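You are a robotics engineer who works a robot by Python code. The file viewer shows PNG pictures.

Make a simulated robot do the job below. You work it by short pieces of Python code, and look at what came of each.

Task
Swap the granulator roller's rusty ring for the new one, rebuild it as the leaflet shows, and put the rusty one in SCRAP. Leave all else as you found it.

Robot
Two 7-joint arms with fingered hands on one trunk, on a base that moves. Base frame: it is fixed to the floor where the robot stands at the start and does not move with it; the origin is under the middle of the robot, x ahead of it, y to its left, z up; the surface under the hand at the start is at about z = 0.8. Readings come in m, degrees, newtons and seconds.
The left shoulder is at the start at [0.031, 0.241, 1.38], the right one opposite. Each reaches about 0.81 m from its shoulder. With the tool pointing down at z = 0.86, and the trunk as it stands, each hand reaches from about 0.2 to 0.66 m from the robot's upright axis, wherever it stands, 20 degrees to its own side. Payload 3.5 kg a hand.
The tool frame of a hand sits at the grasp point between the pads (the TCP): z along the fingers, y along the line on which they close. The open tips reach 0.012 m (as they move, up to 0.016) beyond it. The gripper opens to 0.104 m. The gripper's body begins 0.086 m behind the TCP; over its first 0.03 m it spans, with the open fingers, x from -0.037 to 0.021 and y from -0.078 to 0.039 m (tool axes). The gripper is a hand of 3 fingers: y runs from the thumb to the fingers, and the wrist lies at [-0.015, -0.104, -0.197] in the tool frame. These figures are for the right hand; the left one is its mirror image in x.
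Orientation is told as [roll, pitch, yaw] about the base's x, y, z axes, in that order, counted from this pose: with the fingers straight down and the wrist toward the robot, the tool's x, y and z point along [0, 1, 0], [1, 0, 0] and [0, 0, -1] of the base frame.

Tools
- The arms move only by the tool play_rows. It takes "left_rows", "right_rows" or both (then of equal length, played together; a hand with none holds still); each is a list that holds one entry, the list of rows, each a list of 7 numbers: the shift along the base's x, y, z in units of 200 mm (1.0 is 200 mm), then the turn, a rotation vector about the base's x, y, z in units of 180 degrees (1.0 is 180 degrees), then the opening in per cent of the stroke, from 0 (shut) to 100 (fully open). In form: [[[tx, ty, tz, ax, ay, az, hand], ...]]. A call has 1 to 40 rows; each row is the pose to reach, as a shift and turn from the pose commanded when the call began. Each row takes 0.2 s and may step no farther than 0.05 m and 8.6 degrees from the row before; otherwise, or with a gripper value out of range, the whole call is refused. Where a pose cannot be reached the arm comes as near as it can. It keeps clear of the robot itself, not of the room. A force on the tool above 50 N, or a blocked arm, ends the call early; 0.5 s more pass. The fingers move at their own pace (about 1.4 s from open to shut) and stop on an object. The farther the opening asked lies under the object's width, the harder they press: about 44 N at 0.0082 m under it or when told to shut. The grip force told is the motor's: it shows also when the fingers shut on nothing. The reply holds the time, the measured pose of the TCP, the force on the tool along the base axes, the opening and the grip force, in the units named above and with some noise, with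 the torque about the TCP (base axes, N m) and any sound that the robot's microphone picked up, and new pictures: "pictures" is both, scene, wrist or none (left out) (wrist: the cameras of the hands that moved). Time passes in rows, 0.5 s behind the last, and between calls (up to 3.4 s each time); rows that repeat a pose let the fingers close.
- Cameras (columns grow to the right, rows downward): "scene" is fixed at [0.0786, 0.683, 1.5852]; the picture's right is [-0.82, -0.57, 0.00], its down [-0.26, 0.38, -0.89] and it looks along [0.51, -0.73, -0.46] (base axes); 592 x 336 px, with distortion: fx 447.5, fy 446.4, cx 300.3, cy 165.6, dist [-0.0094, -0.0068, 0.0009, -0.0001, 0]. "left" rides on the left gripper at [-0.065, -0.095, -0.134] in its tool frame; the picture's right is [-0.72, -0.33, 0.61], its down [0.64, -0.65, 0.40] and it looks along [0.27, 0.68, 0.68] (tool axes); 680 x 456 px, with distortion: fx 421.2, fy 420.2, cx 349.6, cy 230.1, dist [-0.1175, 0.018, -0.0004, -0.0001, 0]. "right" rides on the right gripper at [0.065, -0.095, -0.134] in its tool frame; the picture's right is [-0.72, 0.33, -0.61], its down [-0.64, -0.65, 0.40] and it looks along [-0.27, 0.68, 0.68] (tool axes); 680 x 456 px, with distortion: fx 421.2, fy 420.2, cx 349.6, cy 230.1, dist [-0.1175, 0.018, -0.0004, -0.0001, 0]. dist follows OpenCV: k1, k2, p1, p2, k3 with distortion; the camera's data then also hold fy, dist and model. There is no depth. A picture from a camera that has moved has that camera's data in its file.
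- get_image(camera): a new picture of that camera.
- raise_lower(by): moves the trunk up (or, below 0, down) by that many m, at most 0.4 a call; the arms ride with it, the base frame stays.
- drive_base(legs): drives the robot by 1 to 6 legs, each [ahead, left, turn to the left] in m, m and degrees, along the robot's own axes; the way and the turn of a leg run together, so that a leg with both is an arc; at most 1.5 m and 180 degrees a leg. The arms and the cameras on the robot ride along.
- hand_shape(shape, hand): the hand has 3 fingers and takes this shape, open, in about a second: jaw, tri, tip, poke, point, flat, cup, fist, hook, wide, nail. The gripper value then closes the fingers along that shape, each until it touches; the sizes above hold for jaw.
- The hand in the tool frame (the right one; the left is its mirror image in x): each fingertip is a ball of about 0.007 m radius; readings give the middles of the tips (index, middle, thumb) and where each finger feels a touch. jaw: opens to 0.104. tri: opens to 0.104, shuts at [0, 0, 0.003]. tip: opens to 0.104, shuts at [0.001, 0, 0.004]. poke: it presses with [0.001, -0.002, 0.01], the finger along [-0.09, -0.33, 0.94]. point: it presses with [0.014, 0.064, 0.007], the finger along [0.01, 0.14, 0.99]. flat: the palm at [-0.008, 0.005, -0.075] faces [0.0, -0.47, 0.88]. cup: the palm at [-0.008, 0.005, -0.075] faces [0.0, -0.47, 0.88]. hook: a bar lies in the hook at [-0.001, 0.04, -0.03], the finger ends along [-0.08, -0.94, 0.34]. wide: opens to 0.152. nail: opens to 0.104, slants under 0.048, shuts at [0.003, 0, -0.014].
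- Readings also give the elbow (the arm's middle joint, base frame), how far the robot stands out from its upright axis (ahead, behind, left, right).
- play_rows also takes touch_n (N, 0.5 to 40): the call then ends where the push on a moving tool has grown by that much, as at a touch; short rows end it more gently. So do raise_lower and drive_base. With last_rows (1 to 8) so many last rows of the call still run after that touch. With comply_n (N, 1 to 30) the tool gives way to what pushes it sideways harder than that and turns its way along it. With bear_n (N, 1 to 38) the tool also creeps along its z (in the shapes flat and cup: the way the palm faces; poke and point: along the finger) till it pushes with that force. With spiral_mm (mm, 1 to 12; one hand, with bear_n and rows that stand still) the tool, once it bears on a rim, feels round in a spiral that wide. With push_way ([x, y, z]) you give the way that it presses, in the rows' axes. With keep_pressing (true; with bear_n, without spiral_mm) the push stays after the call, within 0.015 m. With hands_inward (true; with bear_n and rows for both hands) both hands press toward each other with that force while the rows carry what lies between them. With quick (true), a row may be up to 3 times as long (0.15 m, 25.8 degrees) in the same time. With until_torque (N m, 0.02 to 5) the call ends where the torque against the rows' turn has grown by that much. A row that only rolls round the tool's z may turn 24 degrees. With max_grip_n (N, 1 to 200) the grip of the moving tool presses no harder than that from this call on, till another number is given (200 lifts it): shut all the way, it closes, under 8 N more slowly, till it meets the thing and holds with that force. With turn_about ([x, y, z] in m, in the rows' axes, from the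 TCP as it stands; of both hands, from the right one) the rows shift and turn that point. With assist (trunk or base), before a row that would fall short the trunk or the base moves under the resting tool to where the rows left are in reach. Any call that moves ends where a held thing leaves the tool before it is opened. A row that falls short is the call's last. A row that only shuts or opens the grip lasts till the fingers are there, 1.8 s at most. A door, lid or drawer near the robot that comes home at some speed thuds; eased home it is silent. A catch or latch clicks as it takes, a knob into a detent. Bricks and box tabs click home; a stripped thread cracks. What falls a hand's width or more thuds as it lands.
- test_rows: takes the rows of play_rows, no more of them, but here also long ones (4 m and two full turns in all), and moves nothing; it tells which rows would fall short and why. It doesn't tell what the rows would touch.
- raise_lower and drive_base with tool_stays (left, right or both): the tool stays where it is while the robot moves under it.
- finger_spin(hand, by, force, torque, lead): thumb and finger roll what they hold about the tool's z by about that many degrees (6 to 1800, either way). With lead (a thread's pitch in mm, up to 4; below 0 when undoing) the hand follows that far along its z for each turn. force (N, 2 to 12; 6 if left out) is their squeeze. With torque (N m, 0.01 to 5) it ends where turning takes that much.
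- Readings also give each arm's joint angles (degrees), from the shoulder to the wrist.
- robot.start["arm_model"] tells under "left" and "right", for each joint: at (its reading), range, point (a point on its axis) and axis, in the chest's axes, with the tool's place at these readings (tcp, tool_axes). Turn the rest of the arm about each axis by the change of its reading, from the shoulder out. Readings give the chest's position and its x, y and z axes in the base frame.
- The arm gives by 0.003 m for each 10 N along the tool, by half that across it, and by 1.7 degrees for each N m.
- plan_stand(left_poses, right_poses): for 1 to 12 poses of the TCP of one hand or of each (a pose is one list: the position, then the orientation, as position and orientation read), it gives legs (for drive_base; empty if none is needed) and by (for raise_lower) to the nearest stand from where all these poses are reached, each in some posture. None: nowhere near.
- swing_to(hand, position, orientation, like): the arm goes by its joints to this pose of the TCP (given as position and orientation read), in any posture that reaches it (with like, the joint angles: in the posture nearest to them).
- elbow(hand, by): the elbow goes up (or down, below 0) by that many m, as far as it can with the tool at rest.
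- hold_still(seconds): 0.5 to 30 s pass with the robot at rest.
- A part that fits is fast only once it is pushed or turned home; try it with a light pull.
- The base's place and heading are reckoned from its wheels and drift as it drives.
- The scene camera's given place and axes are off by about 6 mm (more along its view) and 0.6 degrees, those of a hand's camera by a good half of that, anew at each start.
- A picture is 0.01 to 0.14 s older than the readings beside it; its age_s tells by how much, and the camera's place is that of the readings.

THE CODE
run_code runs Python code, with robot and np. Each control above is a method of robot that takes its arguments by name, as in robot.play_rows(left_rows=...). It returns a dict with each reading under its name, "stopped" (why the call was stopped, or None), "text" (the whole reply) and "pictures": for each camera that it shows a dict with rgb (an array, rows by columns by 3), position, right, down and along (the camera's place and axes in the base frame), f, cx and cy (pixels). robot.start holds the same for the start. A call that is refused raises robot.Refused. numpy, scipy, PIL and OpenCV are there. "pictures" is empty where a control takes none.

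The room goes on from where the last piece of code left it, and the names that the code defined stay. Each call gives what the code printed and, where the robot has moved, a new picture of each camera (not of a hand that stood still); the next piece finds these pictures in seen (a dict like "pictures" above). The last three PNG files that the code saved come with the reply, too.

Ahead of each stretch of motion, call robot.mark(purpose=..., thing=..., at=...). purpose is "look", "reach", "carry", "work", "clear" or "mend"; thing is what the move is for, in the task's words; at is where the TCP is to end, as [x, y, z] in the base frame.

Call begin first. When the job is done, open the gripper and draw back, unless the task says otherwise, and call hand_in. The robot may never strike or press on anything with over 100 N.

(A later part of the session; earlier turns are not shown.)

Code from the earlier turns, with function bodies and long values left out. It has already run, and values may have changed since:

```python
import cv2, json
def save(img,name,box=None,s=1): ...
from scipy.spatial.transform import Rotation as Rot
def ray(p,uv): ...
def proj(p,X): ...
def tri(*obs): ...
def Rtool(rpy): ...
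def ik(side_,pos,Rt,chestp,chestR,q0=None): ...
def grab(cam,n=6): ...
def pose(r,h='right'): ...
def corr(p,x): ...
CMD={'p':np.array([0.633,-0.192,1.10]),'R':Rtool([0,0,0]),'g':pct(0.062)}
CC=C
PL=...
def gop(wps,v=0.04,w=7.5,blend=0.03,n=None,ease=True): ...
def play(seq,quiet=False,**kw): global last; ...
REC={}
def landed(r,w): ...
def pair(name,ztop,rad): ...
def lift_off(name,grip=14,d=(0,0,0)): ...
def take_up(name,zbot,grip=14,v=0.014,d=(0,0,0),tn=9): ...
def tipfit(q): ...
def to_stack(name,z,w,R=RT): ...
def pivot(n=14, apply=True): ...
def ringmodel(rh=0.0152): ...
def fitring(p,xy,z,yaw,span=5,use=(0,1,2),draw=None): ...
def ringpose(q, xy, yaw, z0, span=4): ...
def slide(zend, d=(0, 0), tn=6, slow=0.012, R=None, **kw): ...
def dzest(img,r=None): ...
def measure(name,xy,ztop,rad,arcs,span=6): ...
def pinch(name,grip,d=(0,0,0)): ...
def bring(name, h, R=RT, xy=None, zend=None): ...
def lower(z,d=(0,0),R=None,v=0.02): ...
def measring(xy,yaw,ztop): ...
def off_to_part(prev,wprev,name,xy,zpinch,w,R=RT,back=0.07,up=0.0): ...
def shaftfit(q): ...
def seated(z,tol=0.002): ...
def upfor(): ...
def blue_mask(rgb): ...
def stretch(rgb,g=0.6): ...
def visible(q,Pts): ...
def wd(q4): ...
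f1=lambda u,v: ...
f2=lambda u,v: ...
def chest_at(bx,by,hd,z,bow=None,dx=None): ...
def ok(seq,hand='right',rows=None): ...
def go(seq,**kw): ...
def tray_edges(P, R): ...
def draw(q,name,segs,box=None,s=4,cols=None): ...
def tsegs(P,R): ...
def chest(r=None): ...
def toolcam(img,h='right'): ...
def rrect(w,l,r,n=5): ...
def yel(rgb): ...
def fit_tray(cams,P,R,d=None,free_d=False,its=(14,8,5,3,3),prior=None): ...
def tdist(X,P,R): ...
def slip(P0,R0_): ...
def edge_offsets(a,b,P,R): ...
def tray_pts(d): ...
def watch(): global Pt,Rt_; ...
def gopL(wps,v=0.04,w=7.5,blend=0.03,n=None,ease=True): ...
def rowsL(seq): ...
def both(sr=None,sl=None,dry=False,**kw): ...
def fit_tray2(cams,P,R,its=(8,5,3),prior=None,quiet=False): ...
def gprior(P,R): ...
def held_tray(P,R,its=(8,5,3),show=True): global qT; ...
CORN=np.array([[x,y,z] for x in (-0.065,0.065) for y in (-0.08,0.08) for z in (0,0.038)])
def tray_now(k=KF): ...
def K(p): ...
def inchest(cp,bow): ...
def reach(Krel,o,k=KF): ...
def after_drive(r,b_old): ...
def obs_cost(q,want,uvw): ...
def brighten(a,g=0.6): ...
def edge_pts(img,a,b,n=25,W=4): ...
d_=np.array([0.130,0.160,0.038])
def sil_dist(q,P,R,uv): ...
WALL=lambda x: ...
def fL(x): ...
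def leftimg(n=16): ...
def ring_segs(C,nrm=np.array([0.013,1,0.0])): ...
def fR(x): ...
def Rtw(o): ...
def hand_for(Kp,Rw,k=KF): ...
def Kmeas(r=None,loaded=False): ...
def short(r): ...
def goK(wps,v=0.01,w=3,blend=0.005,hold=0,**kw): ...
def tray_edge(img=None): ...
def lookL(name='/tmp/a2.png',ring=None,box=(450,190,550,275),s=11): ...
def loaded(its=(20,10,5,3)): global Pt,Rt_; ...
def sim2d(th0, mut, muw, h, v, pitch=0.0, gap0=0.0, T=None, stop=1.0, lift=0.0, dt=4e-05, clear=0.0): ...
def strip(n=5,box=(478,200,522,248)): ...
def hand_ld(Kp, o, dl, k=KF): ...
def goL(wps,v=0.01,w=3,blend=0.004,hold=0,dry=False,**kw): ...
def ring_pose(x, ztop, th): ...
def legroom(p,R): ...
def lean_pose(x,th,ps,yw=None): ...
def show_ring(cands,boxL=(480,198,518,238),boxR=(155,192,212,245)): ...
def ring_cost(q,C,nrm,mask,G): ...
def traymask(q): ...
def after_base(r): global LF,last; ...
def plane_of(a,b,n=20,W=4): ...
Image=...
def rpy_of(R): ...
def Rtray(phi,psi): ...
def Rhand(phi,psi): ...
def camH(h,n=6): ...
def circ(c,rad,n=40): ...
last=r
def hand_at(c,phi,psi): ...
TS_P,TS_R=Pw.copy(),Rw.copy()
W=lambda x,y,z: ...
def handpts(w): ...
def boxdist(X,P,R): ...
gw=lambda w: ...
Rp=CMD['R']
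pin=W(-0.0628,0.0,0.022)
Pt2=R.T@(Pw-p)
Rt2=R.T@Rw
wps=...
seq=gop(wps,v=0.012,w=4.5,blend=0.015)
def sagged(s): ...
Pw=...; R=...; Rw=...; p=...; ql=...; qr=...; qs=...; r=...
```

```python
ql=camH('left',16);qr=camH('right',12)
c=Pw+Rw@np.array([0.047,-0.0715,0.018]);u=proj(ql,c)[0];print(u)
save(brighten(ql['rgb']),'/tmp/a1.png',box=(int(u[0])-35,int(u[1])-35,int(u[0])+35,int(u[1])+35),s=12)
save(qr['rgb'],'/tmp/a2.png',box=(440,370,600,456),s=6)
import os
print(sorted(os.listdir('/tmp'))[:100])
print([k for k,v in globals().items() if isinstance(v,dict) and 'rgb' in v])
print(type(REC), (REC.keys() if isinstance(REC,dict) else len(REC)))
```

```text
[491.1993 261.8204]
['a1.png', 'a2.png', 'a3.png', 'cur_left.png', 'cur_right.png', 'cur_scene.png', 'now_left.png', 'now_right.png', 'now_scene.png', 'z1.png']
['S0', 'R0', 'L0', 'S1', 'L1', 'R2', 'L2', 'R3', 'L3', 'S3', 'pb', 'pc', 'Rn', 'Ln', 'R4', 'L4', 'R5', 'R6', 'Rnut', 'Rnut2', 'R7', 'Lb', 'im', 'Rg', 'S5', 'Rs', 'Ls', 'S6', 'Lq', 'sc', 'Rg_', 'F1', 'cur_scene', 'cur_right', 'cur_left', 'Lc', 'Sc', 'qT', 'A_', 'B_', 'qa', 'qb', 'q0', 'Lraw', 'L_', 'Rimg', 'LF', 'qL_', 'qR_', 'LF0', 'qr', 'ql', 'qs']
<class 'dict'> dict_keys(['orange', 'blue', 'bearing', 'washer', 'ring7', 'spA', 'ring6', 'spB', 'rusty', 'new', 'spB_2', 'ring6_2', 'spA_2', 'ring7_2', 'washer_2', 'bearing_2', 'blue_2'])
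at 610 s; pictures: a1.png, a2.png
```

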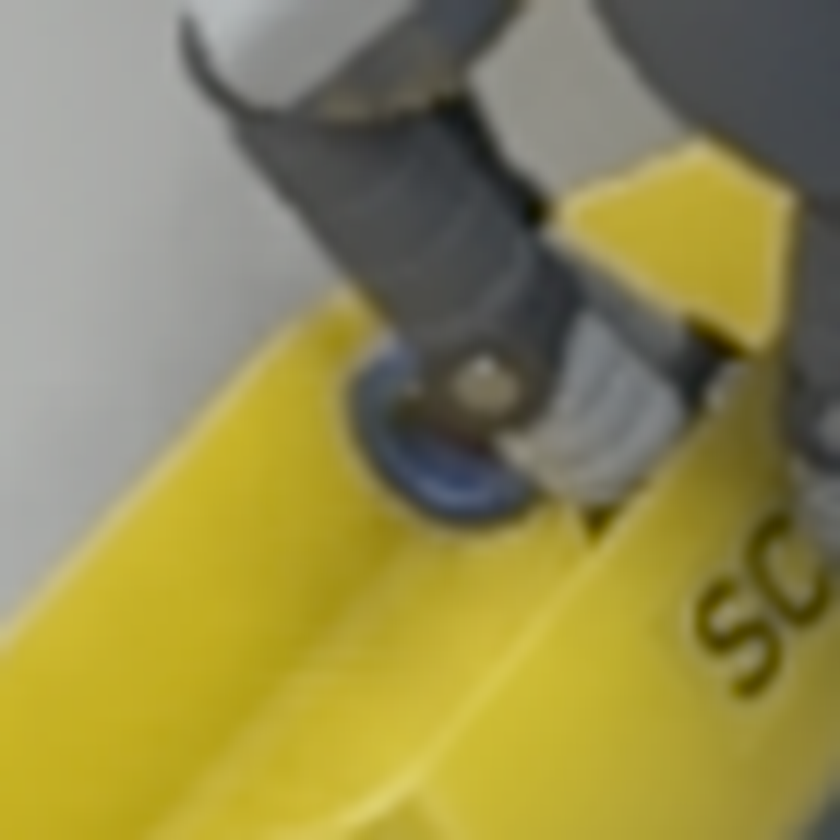

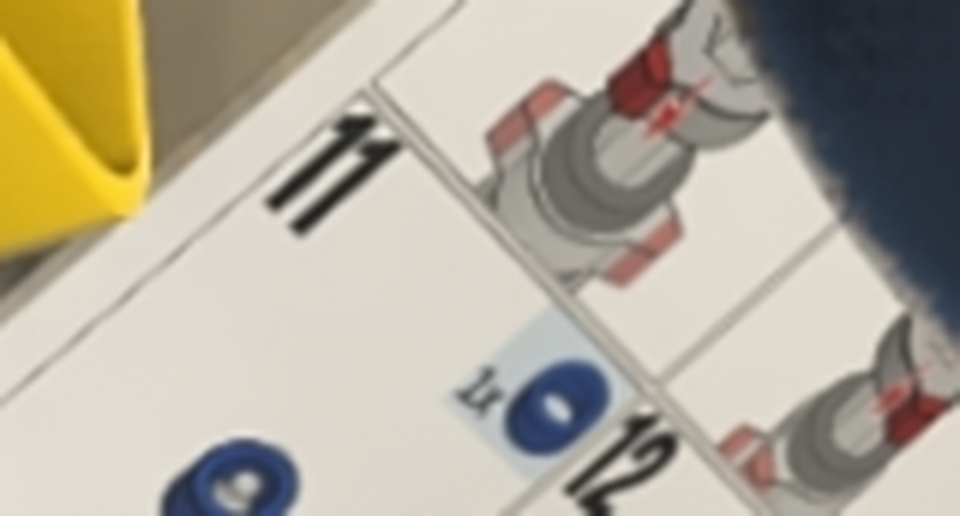

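```python
print(REC['blue']); print(REC['blue_2'] if len(str(REC['blue_2']))<1500 else REC['blue_2'].keys()); print(PL.get('blue') if isinstance(PL,dict) else PL)
names=['R2','R3','R4','Rn','R5','R6','Rnut','Rnut2','R7','Lb','Rg','Rs','Ls','Lq','Rg_','F1','Lc','A_','B_','qa','qb','q0','Rimg','qR_']
tiles=[]
from PIL import ImageDraw
M_=Image.new('RGB',(6*272,4*182))
for i,n in enumerate(names):
    t=Image.fromarray(globals()[n]['rgb']).resize((272,182));ImageDraw.Draw(t).text((3,3),n,fill=(255,0,0));M_.paste(t,((i%6)*272,(i//6)*182))
M_.save('/tmp/a1.png')
```

```text
...,
        [172, 168, 158],
        [170, 166, 157],
        [170, 167, 158]],

       ...,

       [[125, 159, 199],
        [126, 160, 201],
        [126, 160, 201],
        ...,
        [ 44,  46,  50],
        [ 43,  45,  48],
        [ 41,  43,  46]],

       [[125, 159, 200],
        [125, 159, 200],
        [125, 160, 201],
        ...,
        [ 42,  44,  48],
        [ 42,  44,  47],
        [ 41,  43,  47]],

       [[125, 160, 201],
        [125, 160, 201],
        [126, 161, 203],
        ...,
        [ 43,  45,  49],
        [ 41,  43,  47],
        [ 40,  42,  46]]], shape=(456, 680, 3), dtype=uint8), 'sd': array([0., 0., 0., 0., 0., 0., 0., 0., 0., 0., 0., 0.])}, 'r': {'stopped': None, 'text': "time: 163.6\nleft_position: [0.5991, 0.1595, 1.061]\nleft_orientation: [-10.0, -40.2, -49.9]\nleft_wrist_force: [-0.3, -0.9, 0.0]\nleft_mean force: [-0.01, 0.09, 0.2]\nleft_wrist_torque: [-0.01, -0.03, 0.01]\nleft_gripper_width: 0.1038\nleft_finger_force: 0.1\nleft_shape: jaw\nleft_fingertips: [[-0.0061, 0.058, 0.0037], [0.0119, 0.0598, 0.0038], [0.0004, -0.0593, 0.0014]]\nleft_joint angles: [21.3, 26.8, 1.2, 111.9, 84.1, -65.5, -33.4]\nleft_elbow: [0.2681, 0.3769, 0.996]\nright_position: [0.6308,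 -0.1996, 1.0197]\nright_orientation: [34.8, -0.2, -30.0]\nright_wrist_force: [2.0, -0.1, 2.7]\nright_mean force: [0.51, -0.53, 0.73]\nright_wrist_torque: [0.01, -0.05, 0.02]\nright_gripper_width: 0.0244\nright_finger_force: 12.2\nright_shape: tip\nright_fingertips: [[0.0003, 0.018, 0.0042], [-0.0081, -0.0034, -0.0509], [0.0001, -0.0214, 0.0035]]\nright_touch: [[0.0003, 0.0145, 0.0064], -, [-0.0004, -0.0162, 0.003]]\nright_joint angles: [28.9, 35.3, -21.4, 125.1, 23.5, -83.5, 79.3]\nright_elbow: [0.2906, -0.4034, 1.0265]\nright joints allow a turn about the tool's z of: [90.0, -60.0]\ntrunk travel left (down, up): [-0.344, 0.41]\nrobot x, y, heading: [0.1132, -0.0034, -0.1]\nstands out: [0.552, 0.24, 0.442, 0.479]\nchest position: [0.147, -0.0007, 1.2498]\nchest axes: [[0.9955, 0.0011, -0.095], [-0.0011, 1.0, 0.0], [0.095, 0.0001, 0.9955]]", 'time': 163.6, 'left_position': [0.5991, 0.1595, 1.061], 'left_orientation': [-10.0, -40.2, -49.9], 'left_wrist_force': [-0.3, -0.9, 0.0], 'left_mean force': [-0.01, 0.09, 0.2], 'left_wrist_torque': [-0.01, -0.03, 0.01], 'left_gripper_width': 0.1038, 'left_finger_force': 0.1, 'left_shape': 'jaw', 'left_fingertips': [[-0.0061, 0.058, 0.0037], [0.0119, 0.0598, 0.0038], [0.0004, -0.0593, 0.0014]], 'left_joint angles': [21.3, 26.8, 1.2, 111.9, 84.1, -65.5, -33.4], 'left_elbow': [0.2681, 0.3769, 0.996], 'right_position': [0.6308, -0.1996, 1.0197], 'right_orientation': [34.8, -0.2, -30.0], 'right_wrist_force': [2.0, -0.1, 2.7], 'right_mean force': [0.51, -0.53, 0.73], 'right_wrist_torque': [0.01, -0.05, 0.02], 'right_gripper_width': 0.0244, 'right_finger_force': 12.2, 'right_shape': 'tip', 'right_fingertips': [[0.0003, 0.018, 0.0042], [-0.0081, -0.0034, -0.0509], [0.0001, -0.0214, 0.0035]], 'right_touch': [[0.0003, 0.0145, 0.0064], None, [-0.0004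, -0.0162, 0.003]], 'right_joint angles': [28.9, 35.3, -21.4, 125.1, 23.5, -83.5, 79.3], 'right_elbow': [0.2906, -0.4034, 1.0265], "right joints allow a turn about the tool's z of": [90.0, -60.0], 'trunk travel left (down, up)': [-0.344, 0.41], 'robot x, y, heading': [0.1132, -0.0034, -0.1], 'stands out': [0.552, 0.24, 0.442, 0.479], 'chest position': [0.147, -0.0007, 1.2498], 'chest axes': [[0.9955, 0.0011, -0.095], [-0.0011, 1.0, 0.0], [0.095, 0.0001, 0.9955]]}, 'air': {'position': array([ 0.5352, -0.1709,  1.2286]), 'right': array([-0.1907, -0.9776,  0.0892]), 'down': array([-0.7142,  0.0758, -0.6958]), 'along': array([ 0.6735, -0.1964, -0.7126]), 'f': 421.2, 'cx': 349.6, 'cy': 230.1, 'fy': 420.2, 'dist': array([-0.1175,  0.018 , -0.0004, -0.0001,  0.    ]), 'model': 'radial', 'age_s': 0.096, 'rgb': array([[[239, 230, 220],
        [240, 231, 221],
        [239, 231, 220],
        ...,
        [170, 164, 157],
        [170, 165, 158],
        [169, 165, 157]],

       [[238, 230, 220],
        [238, 230, 220],
        [239, 231, 220],
        ...,
        [169, 165, 157],
        [169, 165, 157],
        [169, 165, 157]],

       [[238, 230, 220],
        [238, 231, 220],
        [238, 230, 219],
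        ...,
        [170, 165, 157],
        [169, 164, 157],
        [169, 164, 157]],

       ...,

       [[120, 150, 188],
        [120, 150, 188],
        [119, 150, 187],
        ...,
        [ 45,  47,  51],
        [ 44,  46,  50],
        [ 43,  44,  47]],

       [[119, 150, 187],
        [120, 151, 188],
        [120, 150, 187],
        ...,
        [ 45,  47,  51],
        [ 43,  45,  49],
        [ 42,  44,  48]],

       [[119, 149, 187],
        [120, 150, 187],
        [119, 150, 187],
        ...,
        [ 43,  45,  51],
        [ 43,  45,  50],
        [ 42,  45,  49]]], shape=(456, 680, 3), dtype=uint8), 'sd': array([0., 0., 0., 0., 0., 0., 0., 0., 0., 0., 0., 0.])}, 'down': array([ 0.6349, -0.5072,  0.8137]), 'downimg': {'position': array([ 0.5405, -0.4805,  0.9606]), 'right': array([-0.1888, -0.9776,  0.094 ]), 'down': array([-0.7122,  0.0704, -0.6984]), 'along': array([ 0.6761, -0.1987, -0.7095]), 'f': 421.2, 'cx': 349.6, 'cy': 230.1, 'fy': 420.2, 'dist': array([-0.1175,  0.018 , -0.0004, -0.0001,  0.    ]), 'model': 'radial', 'age_s': 0.091, 'rgb': array([[[217, 210, 197],
        [217, 210, 197],
        [216, 209, 197],
        ...,
        [159, 159, 156],
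        [159, 159, 155],
        [159, 159, 155]],

       [[216, 209, 197],
        [216, 209, 197],
        [216, 209, 197],
        ...,
        [158, 158, 155],
        [159, 159, 156],
        [158, 158, 155]],

       [[217, 210, 198],
        [217, 210, 198],
        [216, 210, 197],
        ...,
        [159, 158, 156],
        [160, 159, 157],
        [159, 158, 156]],

       ...,

       [[ 98, 125, 159],
        [ 97, 124, 158],
        [ 98, 125, 159],
        ...,
        [ 35,  37,  40],
        [ 34,  37,  40],
        [ 35,  38,  41]],

       [[ 99, 125, 158],
        [ 98, 125, 158],
        [ 98, 125, 158],
        ...,
        [ 33,  36,  39],
        [ 33,  37,  39],
        [ 35,  40,  41]],

       [[ 98, 125, 157],
        [ 98, 125, 158],
        [ 98, 125, 159],
        ...,
        [ 34,  37,  38],
        [ 35,  39,  40],
        [ 35,  40,  41]]], shape=(456, 680, 3), dtype=uint8), 'sd': array([0., 0., 0., 0., 0., 0., 0., 0., 0., 0., 0., 0.])}, 'free': {'position': array([ 0.5403, -0.48  ,  0.9602]), 'right': array([-0.1907, -0.9776,  0.0892]), 'down': array([-0.7142,  0.0758, -0.6958]), 'along': array([ 0.6735, -0.1964, -0.7126]), 'f': 421.2, 'cx': 349.6, 'cy': 230.1, 'fy': 420.2, 'dist': array([-0.1175,  0.018 , -0.0004, -0.0001,  0.    ]), 'model': 'radial', 'age_s': 0.096, 'rgb': array([[[228, 221, 209],
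        [228, 221, 208],
        [228, 221, 208],
        ...,
        [168, 168, 165],
        [168, 166, 164],
        [168, 167, 165]],

       [[228, 221, 208],
        [228, 222, 209],
        [227, 220, 208],
        ...,
        [168, 167, 165],
        [168, 167, 165],
        [167, 167, 165]],

       [[227, 221, 208],
        [228, 221, 208],
        [227, 220, 208],
        ...,
        [168, 167, 165],
        [167, 167, 164],
        [168, 167, 165]],

       ...,

       [[102, 130, 165],
        [103, 131, 167],
        [103, 132, 167],
        ...,
        [ 38,  41,  42],
        [ 38,  40,  42],
        [ 38,  40,  42]],

       [[102, 130, 166],
        [103, 131, 167],
        [103, 132, 167],
        ...,
        [ 37,  41,  43],
        [ 37,  40,  43],
        [ 38,  41,  43]],

       [[102, 131, 167],
        [101, 130, 166],
        [102, 131, 166],
        ...,
        [ 38,  42,  44],
        [ 37,  40,  43],
        [ 39,  42,  44]]], shape=(456, 680, 3), dtype=uint8), 'sd': array([0., 0., 0., 0., 0., 0., 0., 0., 0., 0., 0., 0.])}, 'freep': array([ 0.6349, -0.5072,  0.8137])}
dict_keys(['p', 'before', 'held', 'r'])
(0.635, -0.505)
at 610 s; pictures: a1.png
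```

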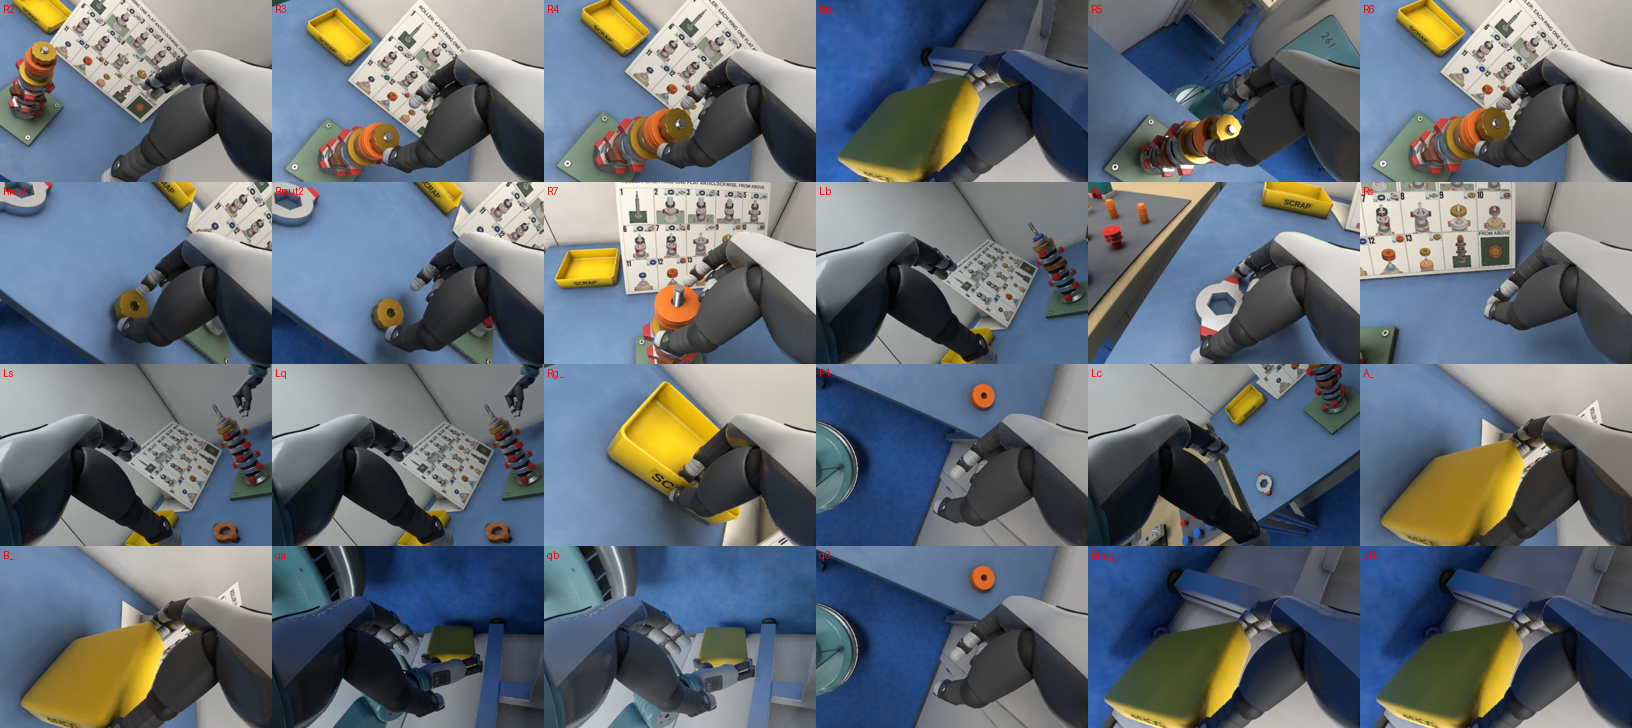

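```python
ims=[(k,v) for k,v in REC['blue'].items() if isinstance(v,dict) and 'rgb' in v]+[('2'+k,v) for k,v in REC['blue_2'].items() if isinstance(v,dict) and 'rgb' in v]
print([k for k,v in ims])
M_=Image.new('RGB',(4*420,2*420))
for i,(k,v) in enumerate(ims[:8]):
    t=Image.fromarray(brighten(v['rgb'],0.7)).crop((260,240,400,380)).resize((420,420),Image.LANCZOS);ImageDraw.Draw(t).text((3,3),k,fill=(255,0,0));M_.paste(t,((i%4)*420,(i//4)*420))
M_.save('/tmp/a1.png')
print(REC['blue_2']['p'],REC['blue_2']['r']['text'][REC['blue_2']['r']['text'].index('right_position'):][:700])
```

```text
['before', 'held', 'air', 'downimg', 'free', '2before', '2held']
[ 0.6334 -0.506   0.8128] right_position: [0.6326, -0.5057, 0.8113]
right_orientation: [35.0, 0.0, -29.7]
right_wrist_force: [0.1, -0.3, 0.9]
right_mean force: [0.04, 0.31, 1.03]
right_wrist_torque: [0.02, 0.02, 0.04]
right_gripper_width: 0.0254
right_finger_force: 5.4
right_shape: tip
right_fingertips: [[-0.0004, 0.0184, 0.0039], [-0.0089, -0.0033, -0.0538], [0.0008, -0.0222, 0.0034]]
right_touch: [[-0.0003, 0.0139, 0.0037], -, [-0.0011, -0.0162, 0.0031]]
right_joint angles: [20.9, 55.5, -27.0, 58.9, 102.5, -24.8, -0.1]
right_elbow: [0.2387, -0.4825, 1.0832]
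right joints allow a turn about the tool's z of: [0.0, 0.0]
trunk travel left (down, up): [-0.348, 0.406]
robot x, y, heading: [0.1131, -0.0034, -0.1]
stands ou
at 610 s; pictures: a1.png
```

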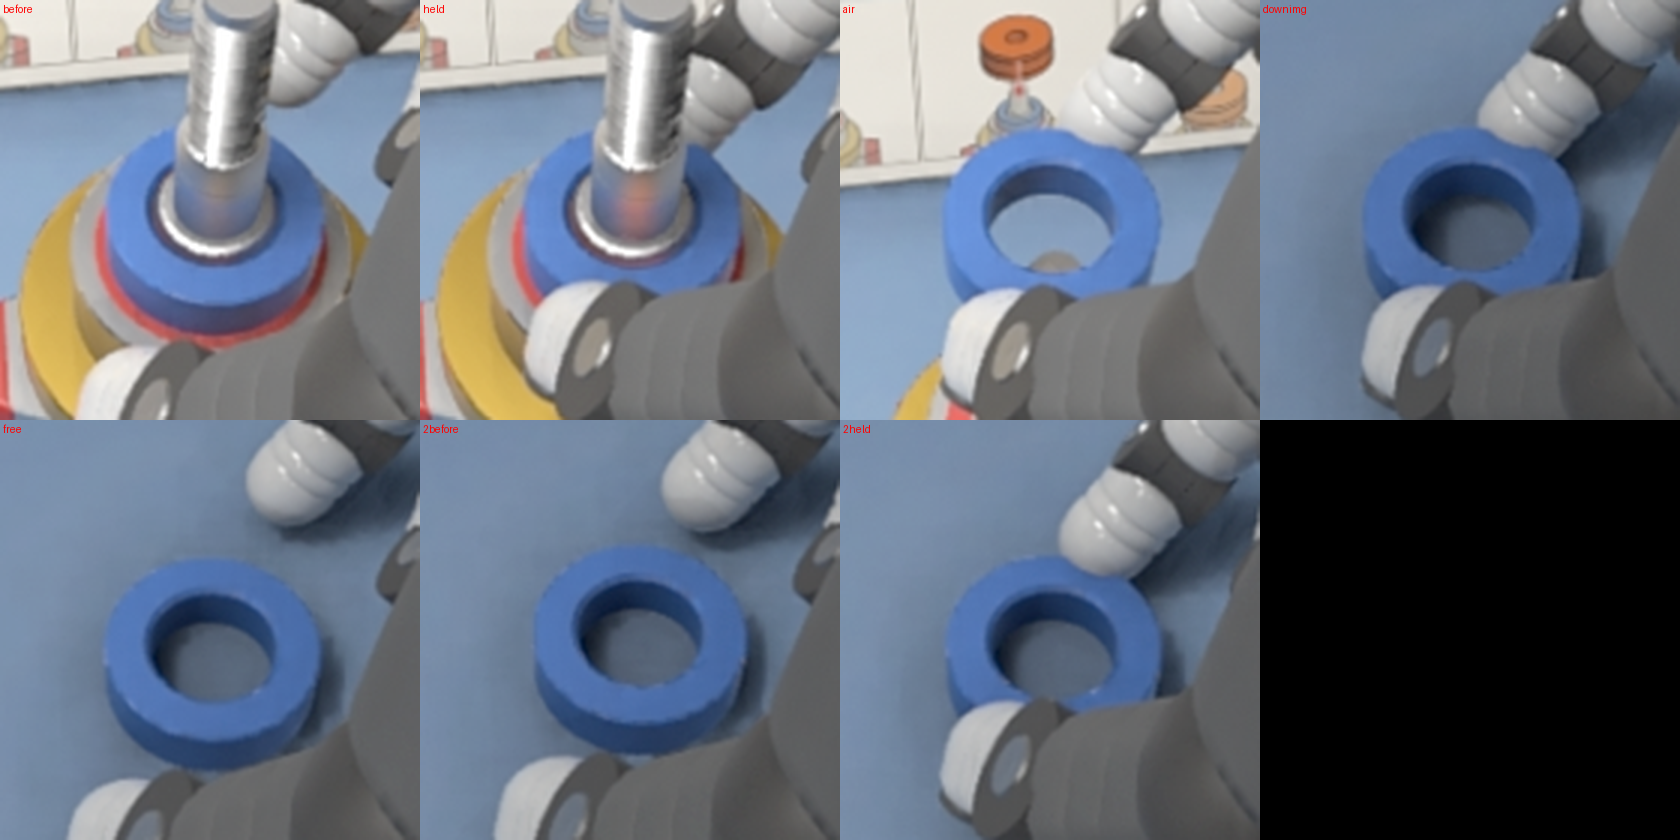

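```python
p,R=pose(last);Pt2=R.T@(Pw-p);Rt2=R.T@Rw
def Rtilt(th,al,yaw=-5):
    d=np.array([-np.cos(np.radians(al)),np.sin(np.radians(al)),0]);ax=np.cross([0,0,1],d)
    return Rot.from_euler('z',yaw,degrees=True).as_matrix()@Rot.from_rotvec(ax*np.radians(th)).as_matrix()
def Rh2(th,al,yaw=-5): return Rtilt(th,al,yaw)@Rt2.T
cp,cR=chest();q=np.array(last['right_joint angles'])
for pos,th,al in [((0.825,0.025,0.885),24,97),((0.82,0.025,0.89),24,65),((0.81,0.025,0.895),34,65),((0.80,0.025,0.905),45,65)]:
    R_=Rh2(th,al);q,e,el=ik('right',np.array(pos),R_,cp,cR,q);X=np.array(pos)+(Pt2+CORN@Rt2.T)@R_.T
    print(th,al,np.round(Rtilt(th,al)[2],2),np.round(rpy_of(R_)),np.round(q),round(e,1),'low',round(X[:,2].min(),3),'ymin',round(X[:,1].min(),3))
seq=gop([(np.array([0.825,0.025,0.885]),Rh2(24,97),0)],v=0.01,w=3.5);seq+=[seq[-1]]
if ok(seq):
    robot.mark(purpose='mend',thing='blue ring: tip the tray to lay it flat',at=[0.825,0.025,0.885])
    r=play(seq,pictures='none')
def traylook(show=True):
    global Pw,Rw,ql,qs,qr,Pt2,Rt2
    ql=camH('left',8);qs=corr(grab('scene',8),CC['scene']);qr=camH('right')
    p,R=pose(last)
    Pw,Rw=fit_tray2([ql,qs,qr],p+R@Pt2,R@Rt2,its=(12,8,5,3))
    P_,R_s=R.T@(Pw-p),R.T@Rw
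    print('moved in grip',np.round((P_-Pt2)*1000,1),np.round(np.degrees(Rot.from_matrix(R_s@Rt2.T).as_rotvec()),1));Pt2,Rt2=P_,R_s
    g=-Rw[2];print('tray',np.round(Pw,4),'tilt %.1f dir %.1f yaw %.1f'%(np.degrees(np.arccos(Rw[2,2])),np.degrees(np.arctan2(g[1],-g[0])),np.degrees(np.arctan2(Rw[1,0]-Rw[0,1],Rw[0,0]+Rw[1,1]))),'low',round((Pw+tray_pts(d_)@Rw.T)[:,2].min(),4))
    if show: draw(ql,'/tmp/a1.png',tsegs(Pw,Rw));draw(qs,'/tmp/a2.png',tsegs(Pw,Rw))
traylook()
```

```text
24 97 [-0.05 -0.4   0.91] [-35. -10.   7.] [ 48.  14. -56.  75. -13. -76.  35.] 0.0 low 0.825 ymin -0.072
24 65 [ 0.17 -0.37  0.91] [-36. -22.   9.] [ 42.  19. -57.  82. -27. -71.  46.] 0.0 low 0.84 ymin -0.067
34 65 [ 0.24 -0.51  0.83] [-47. -24.  14.] [ 38.  15. -55.  81. -40. -72.  41.] 0.0 low 0.837 ymin -0.06
45 65 [ 0.3  -0.64  0.71] [-59. -25.  19.] [ 33.  12. -52.  80. -54. -72.  37.] 0.0 low 0.839 ymin -0.052
time: 612.0 | right_position: [0.8235, 0.0244, 0.886] | right_orientation: [-35.1, -9.4, 6.6] | right_wrist_force: [0.7, -0.3, -2.4] | right_wrist_torque: [-0.01, 0.13, -0.01] | right_gripper_width: 0.0001 | right_finger_force: 43.7 | right_fingertips: [[0.0066, 0.0051, 0.004], [-0.0096, 0.0069, 0.0047], [-0.0001, -0.0052, 0.0012]] | right_touch: [[0.0063, 0.0024, 0.0028], [-0.0103, 0.0024, 0.0037], [-0.0005, -0.0016, 0.0036]] | right_joint angles: [50.0, 15.8, -58.6, 75.4, -10.9, -77.1, 37.1] | right_elbow: [0.4787, -0.0832, 1.0493] | right joints allow a turn about the tool's z of: [60.0, -90.0]
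   err [-1.5 -0.6  1. ]
tray fit n 211 median res 0.42
moved in grip [ 9.  -2.3  0.9] [ 1.4  2.8 -7.2]
tray [0.8863 0.0134 0.8556] tilt 24.3 dir 111.0 yaw 1.8 low 0.8177
at 612 s; pictures: scene, right, a1.png, a2.png
```

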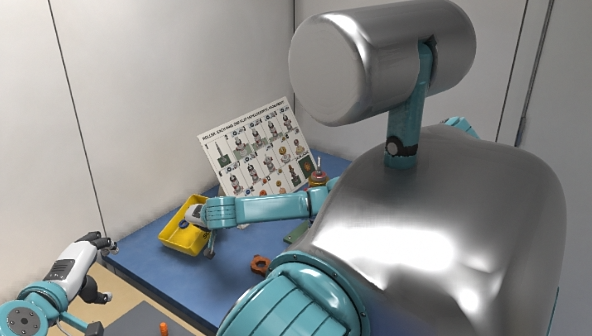

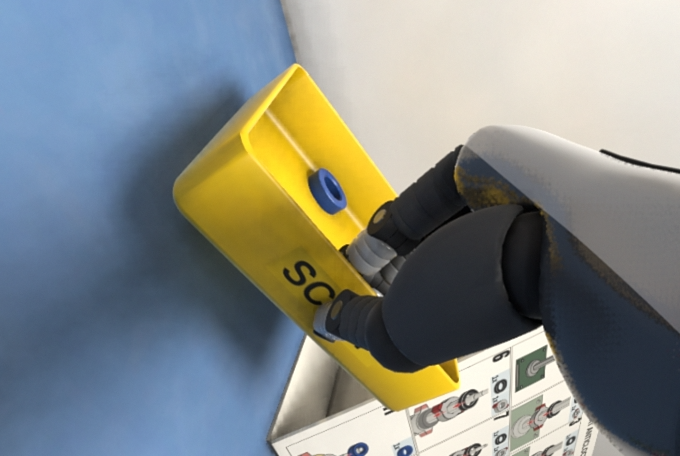

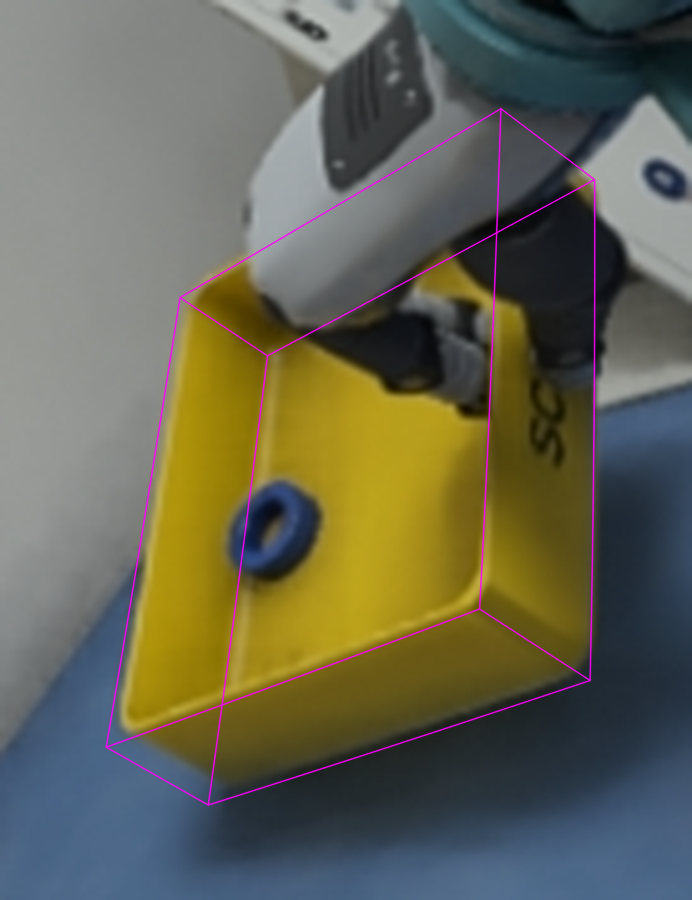

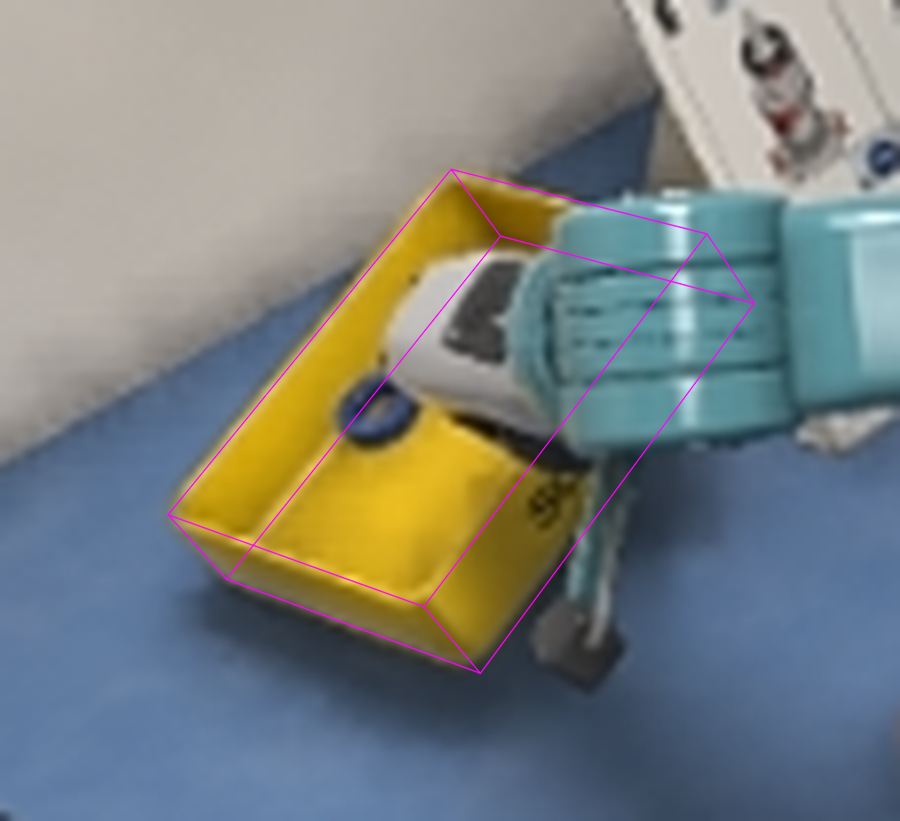

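```python
def ring_in_tray(cams,guess=(0.045,0.01),show=True):
    out=[]
    for q in cams:
        a=q['rgb'].astype(float);m=(a[...,2]>a[...,0]+12)&(a[...,2]>a[...,1]+8)
        poly=proj(q,Pw+np.array([[-.06,-.075,.038],[.06,-.075,.038],[.06,.075,.038],[-.06,.075,.038]])@Rw.T)
        mk=np.zeros(m.shape,np.uint8);cv2.fillPoly(mk,[np.round(poly).astype(np.int32)],1);m&=mk>0
        n,lab,st,ce=cv2.connectedComponentsWithStats(m.astype(np.uint8))
        if n<2: continue
        k=1+np.argmax(st[1:,4]);pts=np.argwhere(lab==k)[:,::-1].astype(np.int32);hull=cv2.convexHull(pts);M=cv2.moments(hull)
        if M['m00']<20: continue
        uv=np.array([M['m10'],M['m01']])/M['m00'];o,d=ray(q,uv);o2=(o-Pw)@Rw;d2=d@Rw
        x=o2+d2*(0.0085-o2[2])/d2[2];print('uv',np.round(uv,1),'area',M['m00'],'in tray',np.round(x*1000,1));out.append((q,uv))
    if len(out)>1:
        X,e=tri(*out);print('tri in tray',np.round((X-Pw)@Rw*1000,1),e,'world',np.round(X,4));return X
ring_in_tray([ql,qs,qr])
u=proj(qr,Pw+Rw@np.array([0.045,0.01,0.008]))[0]
save(qr['rgb'],'/tmp/a1.png',box=(int(u[0])-45,int(u[1])-45,int(u[0])+45,int(u[1])+45),s=9)
```

```text
uv [478.3 292.1] area 186.5 in tray [42.9  0.4  8.5]
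uv [183.3 223.4] area 34.0 in tray [47.9  5.8  8.5]
uv [327.6 191.6] area 978.0 in tray [44.3  6.2  8.5]
tri in tray [38.1  7.7 13.4] [array([-0.6,  1.6]), array([1. , 0.2]), array([ 3.8, -1.1])] world [0.9254 0.0258 0.8592]
at 612 s; pictures: a1.png
```

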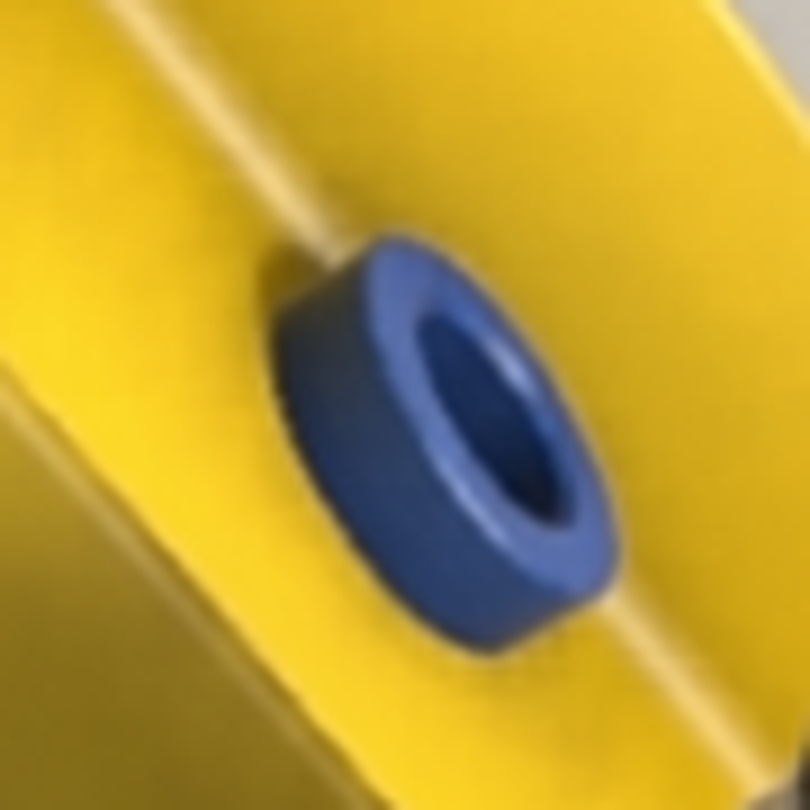

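```python
qr2=camH('right',4);ring_in_tray([qr2])
def Rh2(th,al,yaw=0): return Rtilt(th,al,yaw)@Rt2.T
P1=np.array([0.825,0.025,0.885])
steps=[(21,108),(18,100),(15.5,88),(14.5,74),(15,60),(17,50),(20,46),(23,46),(25.5,46),(25.5,46),(21,46),(16,46),(11,46),(7,46),(4,46),(2,46)]
seq=[]
for i,(th,al) in enumerate(steps):
    t=np.clip((i-9)/6,0,1);t=t*t*(3-2*t)
    seq.append((P1*(1-t)+np.array([0.845,0.015,0.862])*t,Rh2(th,al,1.8*(1-t)),0.0))
print([round(float((p+(Pt2+CORN@Rt2.T)@R.T)[:,2].min()),3) for p,R,g in seq], np.round(rpy_of(seq[-1][1])))
robot.mark(purpose='mend',thing='blue ring: slide it off the tray wall',at=[0.845,0.015,0.862])
r=go(seq,pictures='none')
traylook();ring_in_tray([ql,qs,qr])
```

```text
uv [327.6 191.6] area 976.5 in tray [44.3  6.2  8.5]
[0.822, 0.832, 0.842, 0.844, 0.845, 0.845, 0.844, 0.842, 0.84, 0.84, 0.842, 0.841, 0.84, 0.838, 0.836, 0.837] [-14. -20.  -0.]
time: 615.6 | right_position: [0.8439, 0.0134, 0.8632] | right_orientation: [-13.7, -20.4, -0.3] | right_wrist_force: [0.2, -0.3, -1.7] | right_wrist_torque: [-0.04, 0.13, 0.02] | right_gripper_width: 0.0001 | right_finger_force: 44.2 | right_fingertips: [[0.0066, 0.0051, 0.004], [-0.0113, 0.0065, 0.0042], [-0.0001, -0.0052, 0.0012]] | right_touch: [[0.0066, 0.0005, 0.0037], [-0.0119, 0.0029, 0.0017], [0.0004, -0.0007, 0.0023]] | right_joint angles: [44.0, 22.1, -53.0, 76.3, -11.1, -57.7, 55.2] | right_elbow: [0.451, -0.1132, 1.0372] | right joints allow a turn about the tool's z of: [80.0, -100.0]
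   err [-1.1 -1.6  1.2]
tray fit n 210 median res 0.32
moved in grip [ 0.9 -0.2  0.1] [-0.2 -1.8 -0.1]
tray [0.911  0.0115 0.8411] tilt 3.6 dir 63.5 yaw -0.4 low 0.8351
uv [273.4 128.1] area 867.0 in tray [45.2 59.4  8.5]
at 616 s; pictures: scene, right, a1.png, a2.png
```

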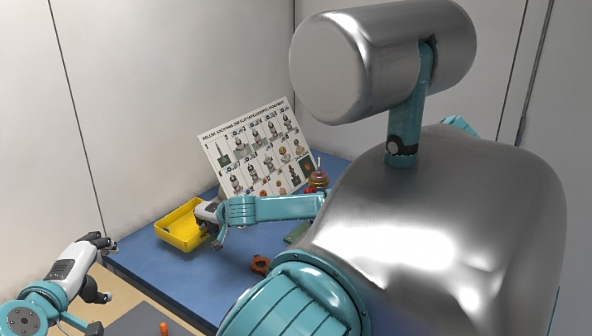

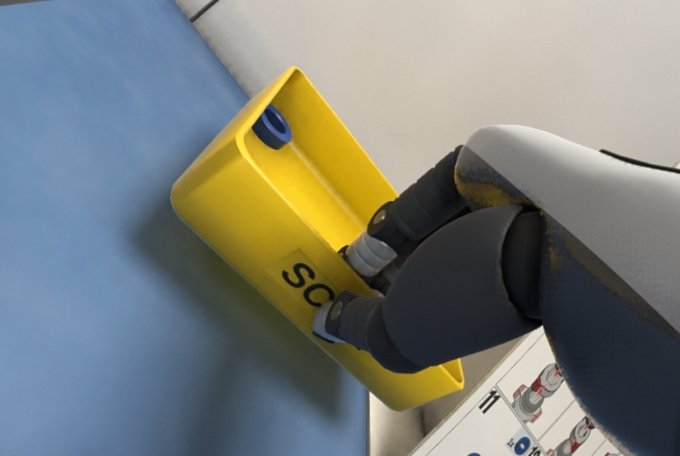

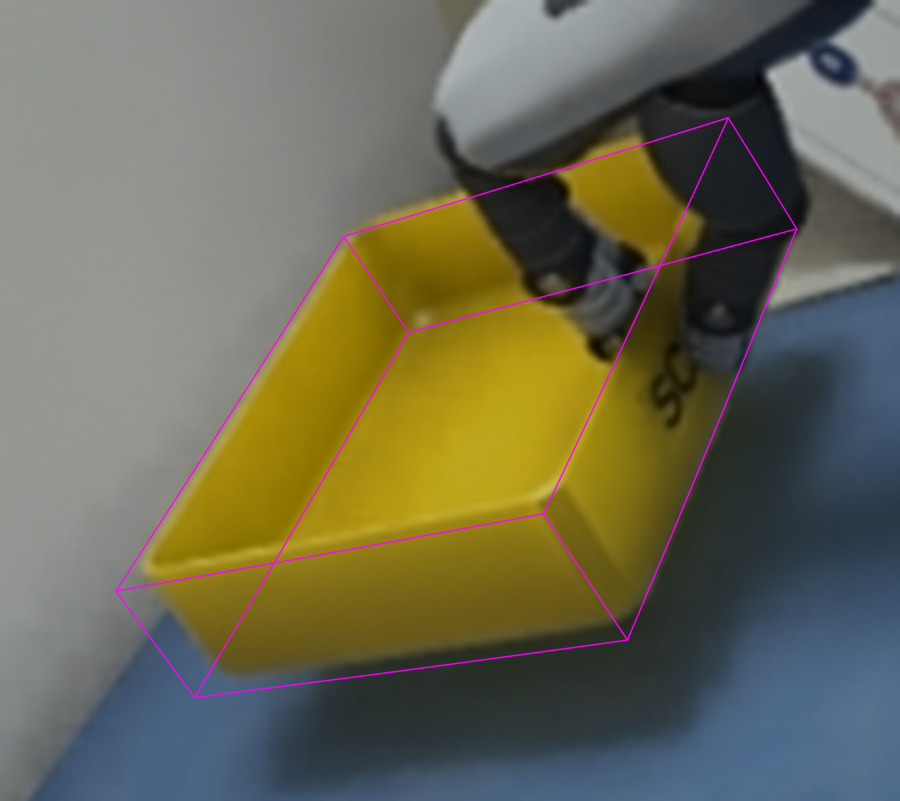

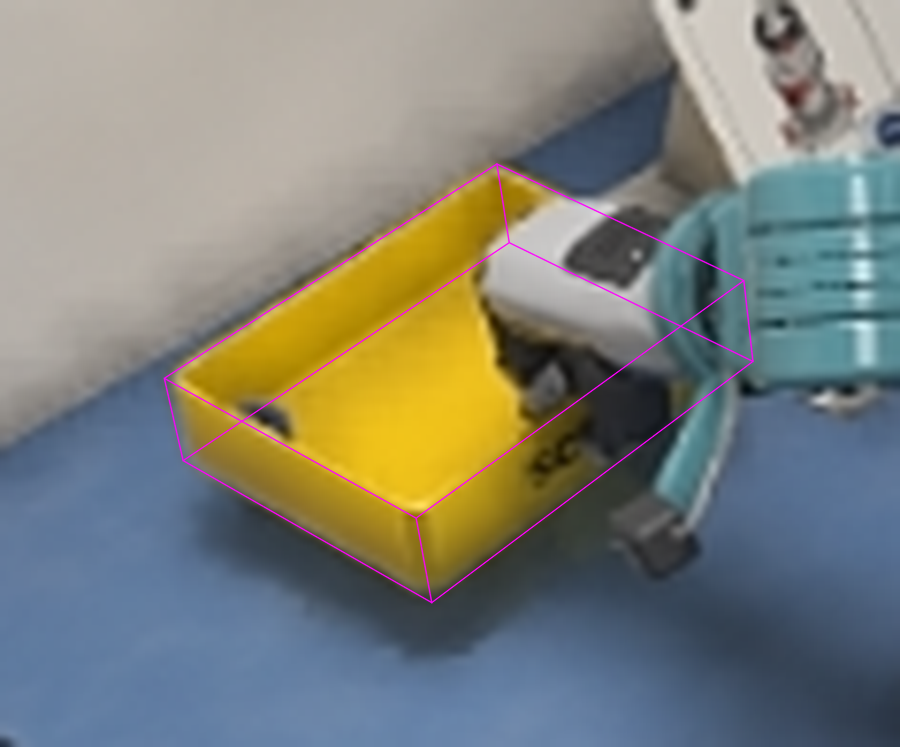

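```python
P1=np.array([0.835,0.025,0.872])
seq=gop([(P1,Rh2(16,-62,0),0)],v=0.01,w=4)
print(len(seq),[round(float((p+(Pt2+CORN@Rt2.T)@R.T)[:,2].min()),3) for p,R,g in seq], np.round(rpy_of(seq[-1][1])))
robot.mark(purpose='mend',thing='blue ring: slide it out of the tray corner',at=[0.835,0.025,0.872])
r=go(seq,pictures='none')
traylook();ring_in_tray([ql,qs,qr])
```

```text
7 [0.835, 0.84, 0.837, 0.834, 0.832, 0.83, 0.83] [  6. -25.  -7.]
time: 617.5 | right_position: [0.8321, 0.0252, 0.8719] | right_orientation: [5.6, -25.2, -7.2] | right_wrist_force: [0.0, 0.0, -1.0] | right_wrist_torque: [-0.01, 0.14, 0.01] | right_gripper_width: 0.0001 | right_finger_force: 43.8 | right_fingertips: [[0.0066, 0.0051, 0.004], [-0.0113, 0.0065, 0.0042], [-0.0001, -0.0052, 0.0012]] | right_touch: [[0.0068, 0.0025, 0.0021], [-0.0124, 0.0019, 0.0032], [0.0001, -0.0026, 0.0026]] | right_joint angles: [36.5, 26.8, -46.1, 84.2, -10.2, -46.7, 65.7] | right_elbow: [0.4172, -0.1405, 1.0224] | right joints allow a turn about the tool's z of: [120.0, -130.0]
   err [-2.9  0.2 -0.1]
tray fit n 222 median res 0.24
moved in grip [-5.3  1.7 -1.1] [-1.  -1.3  3.7]
tray [0.9017 0.0243 0.8585] tilt 16.7 dir -60.8 yaw -4.1 low 0.8311
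uv [284.4 129.7] area 913.5 in tray [46.6 61.6  8.5]
at 617 s; pictures: scene, right, a1.png, a2.png
```

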